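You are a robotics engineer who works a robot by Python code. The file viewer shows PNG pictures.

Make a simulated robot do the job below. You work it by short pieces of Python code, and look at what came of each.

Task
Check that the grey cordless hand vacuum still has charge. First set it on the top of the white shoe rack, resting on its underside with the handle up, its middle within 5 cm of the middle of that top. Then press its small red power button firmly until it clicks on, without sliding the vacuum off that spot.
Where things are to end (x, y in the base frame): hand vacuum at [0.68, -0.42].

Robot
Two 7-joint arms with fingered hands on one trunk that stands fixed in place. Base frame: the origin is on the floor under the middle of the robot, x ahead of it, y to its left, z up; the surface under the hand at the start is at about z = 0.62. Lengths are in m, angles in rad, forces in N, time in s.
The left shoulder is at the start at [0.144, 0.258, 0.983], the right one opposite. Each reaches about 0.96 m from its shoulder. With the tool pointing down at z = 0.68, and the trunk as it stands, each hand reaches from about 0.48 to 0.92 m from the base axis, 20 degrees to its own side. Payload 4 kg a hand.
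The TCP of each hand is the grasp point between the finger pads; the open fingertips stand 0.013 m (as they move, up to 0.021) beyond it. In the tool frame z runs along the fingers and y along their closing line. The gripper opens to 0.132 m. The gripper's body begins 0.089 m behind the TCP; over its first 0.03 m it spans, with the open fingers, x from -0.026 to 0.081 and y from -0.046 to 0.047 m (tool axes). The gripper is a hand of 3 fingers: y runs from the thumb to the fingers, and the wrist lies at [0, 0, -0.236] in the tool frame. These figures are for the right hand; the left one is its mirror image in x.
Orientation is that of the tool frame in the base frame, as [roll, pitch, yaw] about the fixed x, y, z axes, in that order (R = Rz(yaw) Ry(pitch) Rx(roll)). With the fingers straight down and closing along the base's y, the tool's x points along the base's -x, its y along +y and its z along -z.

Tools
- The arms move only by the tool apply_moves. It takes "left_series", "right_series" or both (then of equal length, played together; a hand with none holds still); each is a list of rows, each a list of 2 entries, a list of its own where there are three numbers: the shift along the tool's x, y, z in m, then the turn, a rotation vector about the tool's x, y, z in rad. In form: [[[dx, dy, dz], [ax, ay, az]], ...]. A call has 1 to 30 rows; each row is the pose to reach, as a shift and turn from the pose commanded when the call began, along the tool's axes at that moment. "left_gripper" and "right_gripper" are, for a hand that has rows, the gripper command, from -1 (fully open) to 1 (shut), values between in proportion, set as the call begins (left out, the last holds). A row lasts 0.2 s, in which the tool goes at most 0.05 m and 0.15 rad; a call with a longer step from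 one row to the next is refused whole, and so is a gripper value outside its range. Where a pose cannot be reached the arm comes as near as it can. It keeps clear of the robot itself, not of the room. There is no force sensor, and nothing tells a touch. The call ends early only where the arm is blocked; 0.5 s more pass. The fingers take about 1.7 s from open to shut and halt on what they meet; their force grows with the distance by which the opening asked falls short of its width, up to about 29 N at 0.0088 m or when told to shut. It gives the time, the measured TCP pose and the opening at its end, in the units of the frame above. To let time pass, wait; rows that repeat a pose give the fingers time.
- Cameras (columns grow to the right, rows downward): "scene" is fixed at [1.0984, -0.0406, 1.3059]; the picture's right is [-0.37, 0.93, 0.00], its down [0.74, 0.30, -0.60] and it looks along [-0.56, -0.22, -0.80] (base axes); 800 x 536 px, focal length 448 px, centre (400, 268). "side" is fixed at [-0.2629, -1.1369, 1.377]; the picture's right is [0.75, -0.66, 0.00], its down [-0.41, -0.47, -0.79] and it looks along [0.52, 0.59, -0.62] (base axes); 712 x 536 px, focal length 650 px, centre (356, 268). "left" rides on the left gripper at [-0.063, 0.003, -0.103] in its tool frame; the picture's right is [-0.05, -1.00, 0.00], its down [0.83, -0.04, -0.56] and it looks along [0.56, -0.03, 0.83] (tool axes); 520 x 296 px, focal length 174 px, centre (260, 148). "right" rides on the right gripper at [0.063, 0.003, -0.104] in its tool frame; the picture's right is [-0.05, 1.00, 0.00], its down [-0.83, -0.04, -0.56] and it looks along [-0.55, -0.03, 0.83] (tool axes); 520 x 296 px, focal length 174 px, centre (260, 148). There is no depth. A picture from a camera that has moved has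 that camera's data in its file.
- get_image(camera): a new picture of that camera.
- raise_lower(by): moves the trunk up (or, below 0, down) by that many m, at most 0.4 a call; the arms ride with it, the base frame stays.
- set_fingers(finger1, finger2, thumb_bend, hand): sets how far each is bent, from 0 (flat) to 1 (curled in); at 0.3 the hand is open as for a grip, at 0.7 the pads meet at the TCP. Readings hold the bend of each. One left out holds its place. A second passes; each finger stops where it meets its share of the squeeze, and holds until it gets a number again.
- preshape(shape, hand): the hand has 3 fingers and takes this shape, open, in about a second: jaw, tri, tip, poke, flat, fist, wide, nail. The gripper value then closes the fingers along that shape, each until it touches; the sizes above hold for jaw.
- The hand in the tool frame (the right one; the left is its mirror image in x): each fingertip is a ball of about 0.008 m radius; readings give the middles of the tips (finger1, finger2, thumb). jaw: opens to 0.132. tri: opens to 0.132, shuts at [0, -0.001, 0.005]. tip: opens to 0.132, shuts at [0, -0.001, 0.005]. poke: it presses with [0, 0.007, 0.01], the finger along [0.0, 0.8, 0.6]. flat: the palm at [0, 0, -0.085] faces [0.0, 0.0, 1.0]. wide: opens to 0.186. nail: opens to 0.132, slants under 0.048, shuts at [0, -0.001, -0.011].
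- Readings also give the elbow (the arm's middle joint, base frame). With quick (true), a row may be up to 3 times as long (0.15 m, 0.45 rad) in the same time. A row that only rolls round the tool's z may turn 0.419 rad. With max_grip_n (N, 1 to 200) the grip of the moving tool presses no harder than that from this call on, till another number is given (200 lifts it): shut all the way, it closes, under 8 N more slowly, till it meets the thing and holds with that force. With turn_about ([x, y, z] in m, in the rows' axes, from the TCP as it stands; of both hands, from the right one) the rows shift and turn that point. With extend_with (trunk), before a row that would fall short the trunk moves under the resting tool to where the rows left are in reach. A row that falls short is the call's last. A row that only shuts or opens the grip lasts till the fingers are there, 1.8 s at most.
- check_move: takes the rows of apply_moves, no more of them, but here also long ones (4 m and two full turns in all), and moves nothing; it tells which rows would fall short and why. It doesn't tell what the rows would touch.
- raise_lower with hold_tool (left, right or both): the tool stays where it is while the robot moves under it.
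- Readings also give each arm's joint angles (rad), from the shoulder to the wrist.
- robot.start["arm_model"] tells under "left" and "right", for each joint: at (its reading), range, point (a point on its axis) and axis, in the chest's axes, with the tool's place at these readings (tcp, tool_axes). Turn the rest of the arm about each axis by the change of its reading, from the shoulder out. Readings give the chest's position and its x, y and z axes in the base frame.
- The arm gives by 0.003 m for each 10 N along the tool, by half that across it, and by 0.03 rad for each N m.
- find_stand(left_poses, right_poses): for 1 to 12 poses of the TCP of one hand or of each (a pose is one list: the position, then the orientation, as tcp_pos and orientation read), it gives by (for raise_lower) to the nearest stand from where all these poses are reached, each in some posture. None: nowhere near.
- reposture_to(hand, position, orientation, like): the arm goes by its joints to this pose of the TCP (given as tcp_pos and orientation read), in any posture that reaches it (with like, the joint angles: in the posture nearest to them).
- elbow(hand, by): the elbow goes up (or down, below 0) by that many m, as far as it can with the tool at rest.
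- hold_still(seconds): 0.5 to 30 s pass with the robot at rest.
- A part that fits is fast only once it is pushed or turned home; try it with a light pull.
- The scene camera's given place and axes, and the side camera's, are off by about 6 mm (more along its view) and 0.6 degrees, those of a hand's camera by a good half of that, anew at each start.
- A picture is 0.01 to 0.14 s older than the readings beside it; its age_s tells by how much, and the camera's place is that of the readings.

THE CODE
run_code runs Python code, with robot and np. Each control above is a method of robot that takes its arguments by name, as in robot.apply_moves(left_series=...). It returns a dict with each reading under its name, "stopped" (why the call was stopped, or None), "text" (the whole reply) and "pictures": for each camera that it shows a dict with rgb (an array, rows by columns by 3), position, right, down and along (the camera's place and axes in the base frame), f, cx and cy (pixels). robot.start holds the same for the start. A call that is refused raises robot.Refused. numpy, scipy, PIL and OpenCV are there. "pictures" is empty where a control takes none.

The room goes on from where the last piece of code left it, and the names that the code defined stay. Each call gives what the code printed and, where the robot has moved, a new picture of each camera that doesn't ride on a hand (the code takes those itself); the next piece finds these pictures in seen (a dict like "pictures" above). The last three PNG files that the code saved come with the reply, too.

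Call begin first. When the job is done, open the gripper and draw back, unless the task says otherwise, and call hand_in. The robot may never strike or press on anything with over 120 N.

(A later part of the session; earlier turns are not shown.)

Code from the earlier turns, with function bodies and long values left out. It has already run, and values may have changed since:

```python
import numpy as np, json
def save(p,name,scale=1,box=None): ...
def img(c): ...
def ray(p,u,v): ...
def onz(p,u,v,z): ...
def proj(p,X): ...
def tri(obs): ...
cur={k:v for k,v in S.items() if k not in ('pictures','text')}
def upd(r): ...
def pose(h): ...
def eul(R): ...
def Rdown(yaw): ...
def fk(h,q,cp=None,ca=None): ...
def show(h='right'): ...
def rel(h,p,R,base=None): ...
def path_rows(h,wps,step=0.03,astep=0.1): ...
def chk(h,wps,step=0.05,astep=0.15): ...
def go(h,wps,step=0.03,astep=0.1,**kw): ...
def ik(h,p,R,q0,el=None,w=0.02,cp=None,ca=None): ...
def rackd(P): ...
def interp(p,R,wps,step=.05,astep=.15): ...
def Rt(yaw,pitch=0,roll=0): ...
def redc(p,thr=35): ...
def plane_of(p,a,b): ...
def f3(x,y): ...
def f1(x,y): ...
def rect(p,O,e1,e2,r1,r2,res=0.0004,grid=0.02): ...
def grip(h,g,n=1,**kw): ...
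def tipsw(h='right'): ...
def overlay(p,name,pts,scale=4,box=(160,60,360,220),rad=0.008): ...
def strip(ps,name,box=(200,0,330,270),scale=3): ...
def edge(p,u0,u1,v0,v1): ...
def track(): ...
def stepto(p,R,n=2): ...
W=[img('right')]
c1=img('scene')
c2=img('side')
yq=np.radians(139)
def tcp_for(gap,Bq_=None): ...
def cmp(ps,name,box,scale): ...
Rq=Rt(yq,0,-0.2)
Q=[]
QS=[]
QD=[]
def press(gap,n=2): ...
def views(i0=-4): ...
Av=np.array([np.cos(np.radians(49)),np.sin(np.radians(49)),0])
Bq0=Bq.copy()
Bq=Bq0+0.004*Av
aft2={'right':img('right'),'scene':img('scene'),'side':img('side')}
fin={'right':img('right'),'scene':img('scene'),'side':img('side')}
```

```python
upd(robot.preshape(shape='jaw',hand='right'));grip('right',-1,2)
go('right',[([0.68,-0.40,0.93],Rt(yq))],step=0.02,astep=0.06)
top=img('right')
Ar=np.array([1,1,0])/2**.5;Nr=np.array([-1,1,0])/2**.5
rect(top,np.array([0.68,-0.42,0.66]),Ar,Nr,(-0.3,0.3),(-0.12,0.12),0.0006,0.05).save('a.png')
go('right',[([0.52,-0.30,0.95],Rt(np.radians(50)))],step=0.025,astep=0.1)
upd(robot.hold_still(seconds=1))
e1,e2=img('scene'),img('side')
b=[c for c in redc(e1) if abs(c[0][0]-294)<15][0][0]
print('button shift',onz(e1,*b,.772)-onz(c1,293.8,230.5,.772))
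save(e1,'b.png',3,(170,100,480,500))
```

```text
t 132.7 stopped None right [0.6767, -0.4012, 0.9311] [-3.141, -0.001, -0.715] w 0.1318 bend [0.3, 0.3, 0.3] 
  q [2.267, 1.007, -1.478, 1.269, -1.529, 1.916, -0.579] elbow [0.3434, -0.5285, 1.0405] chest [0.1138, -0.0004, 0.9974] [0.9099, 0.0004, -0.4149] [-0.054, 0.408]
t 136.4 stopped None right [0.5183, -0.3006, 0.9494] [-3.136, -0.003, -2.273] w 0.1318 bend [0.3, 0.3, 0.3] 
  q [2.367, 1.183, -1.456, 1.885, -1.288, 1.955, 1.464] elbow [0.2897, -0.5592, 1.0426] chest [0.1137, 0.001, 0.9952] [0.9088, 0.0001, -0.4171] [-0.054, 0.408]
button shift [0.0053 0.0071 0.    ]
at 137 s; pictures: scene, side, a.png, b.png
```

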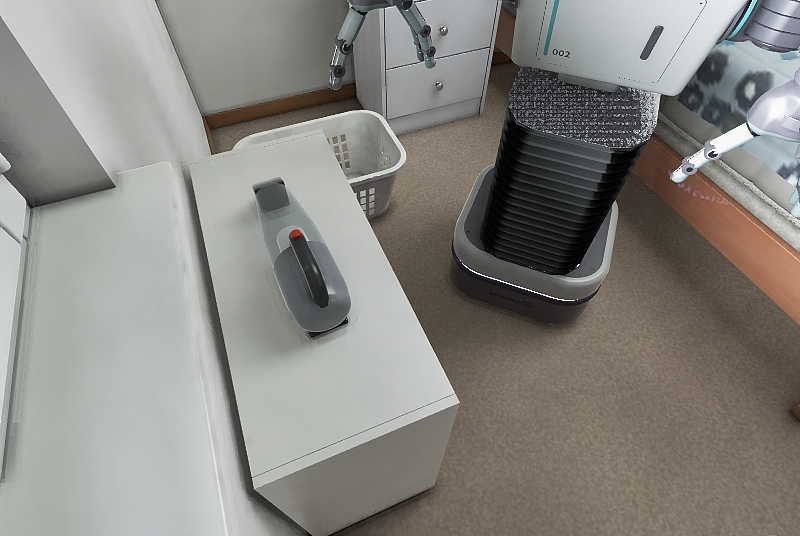

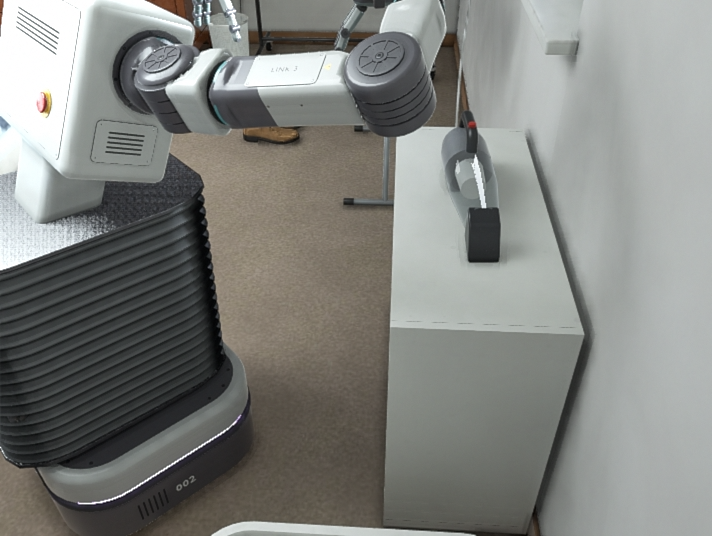

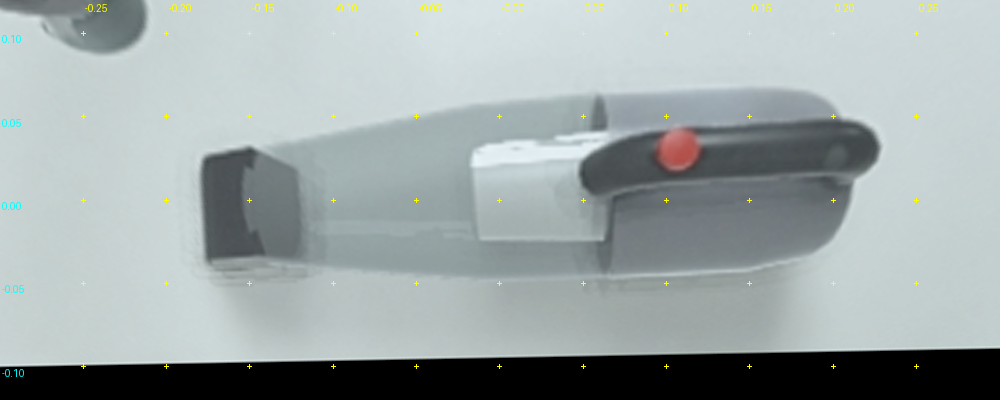

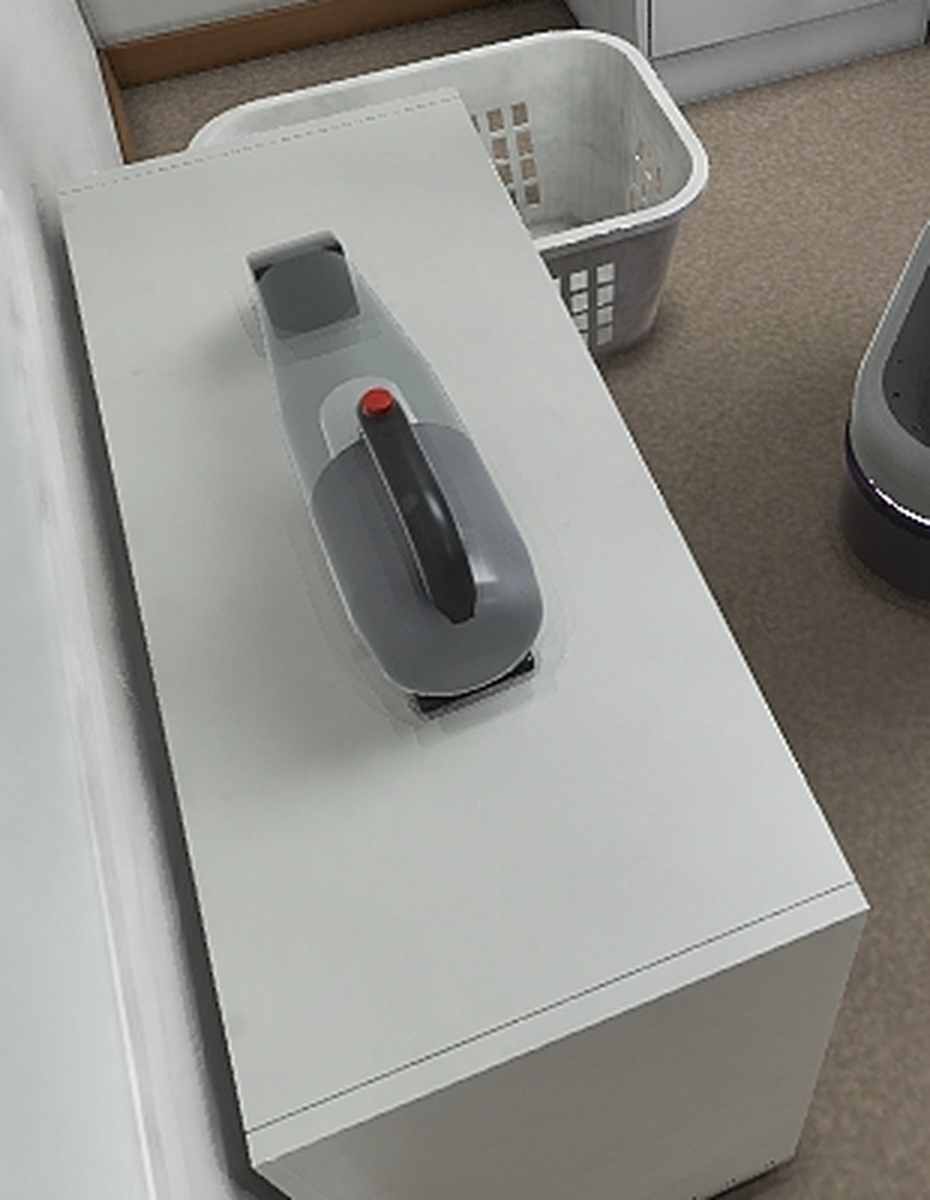

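Request:
hand_in()

```text
Handed in.
```

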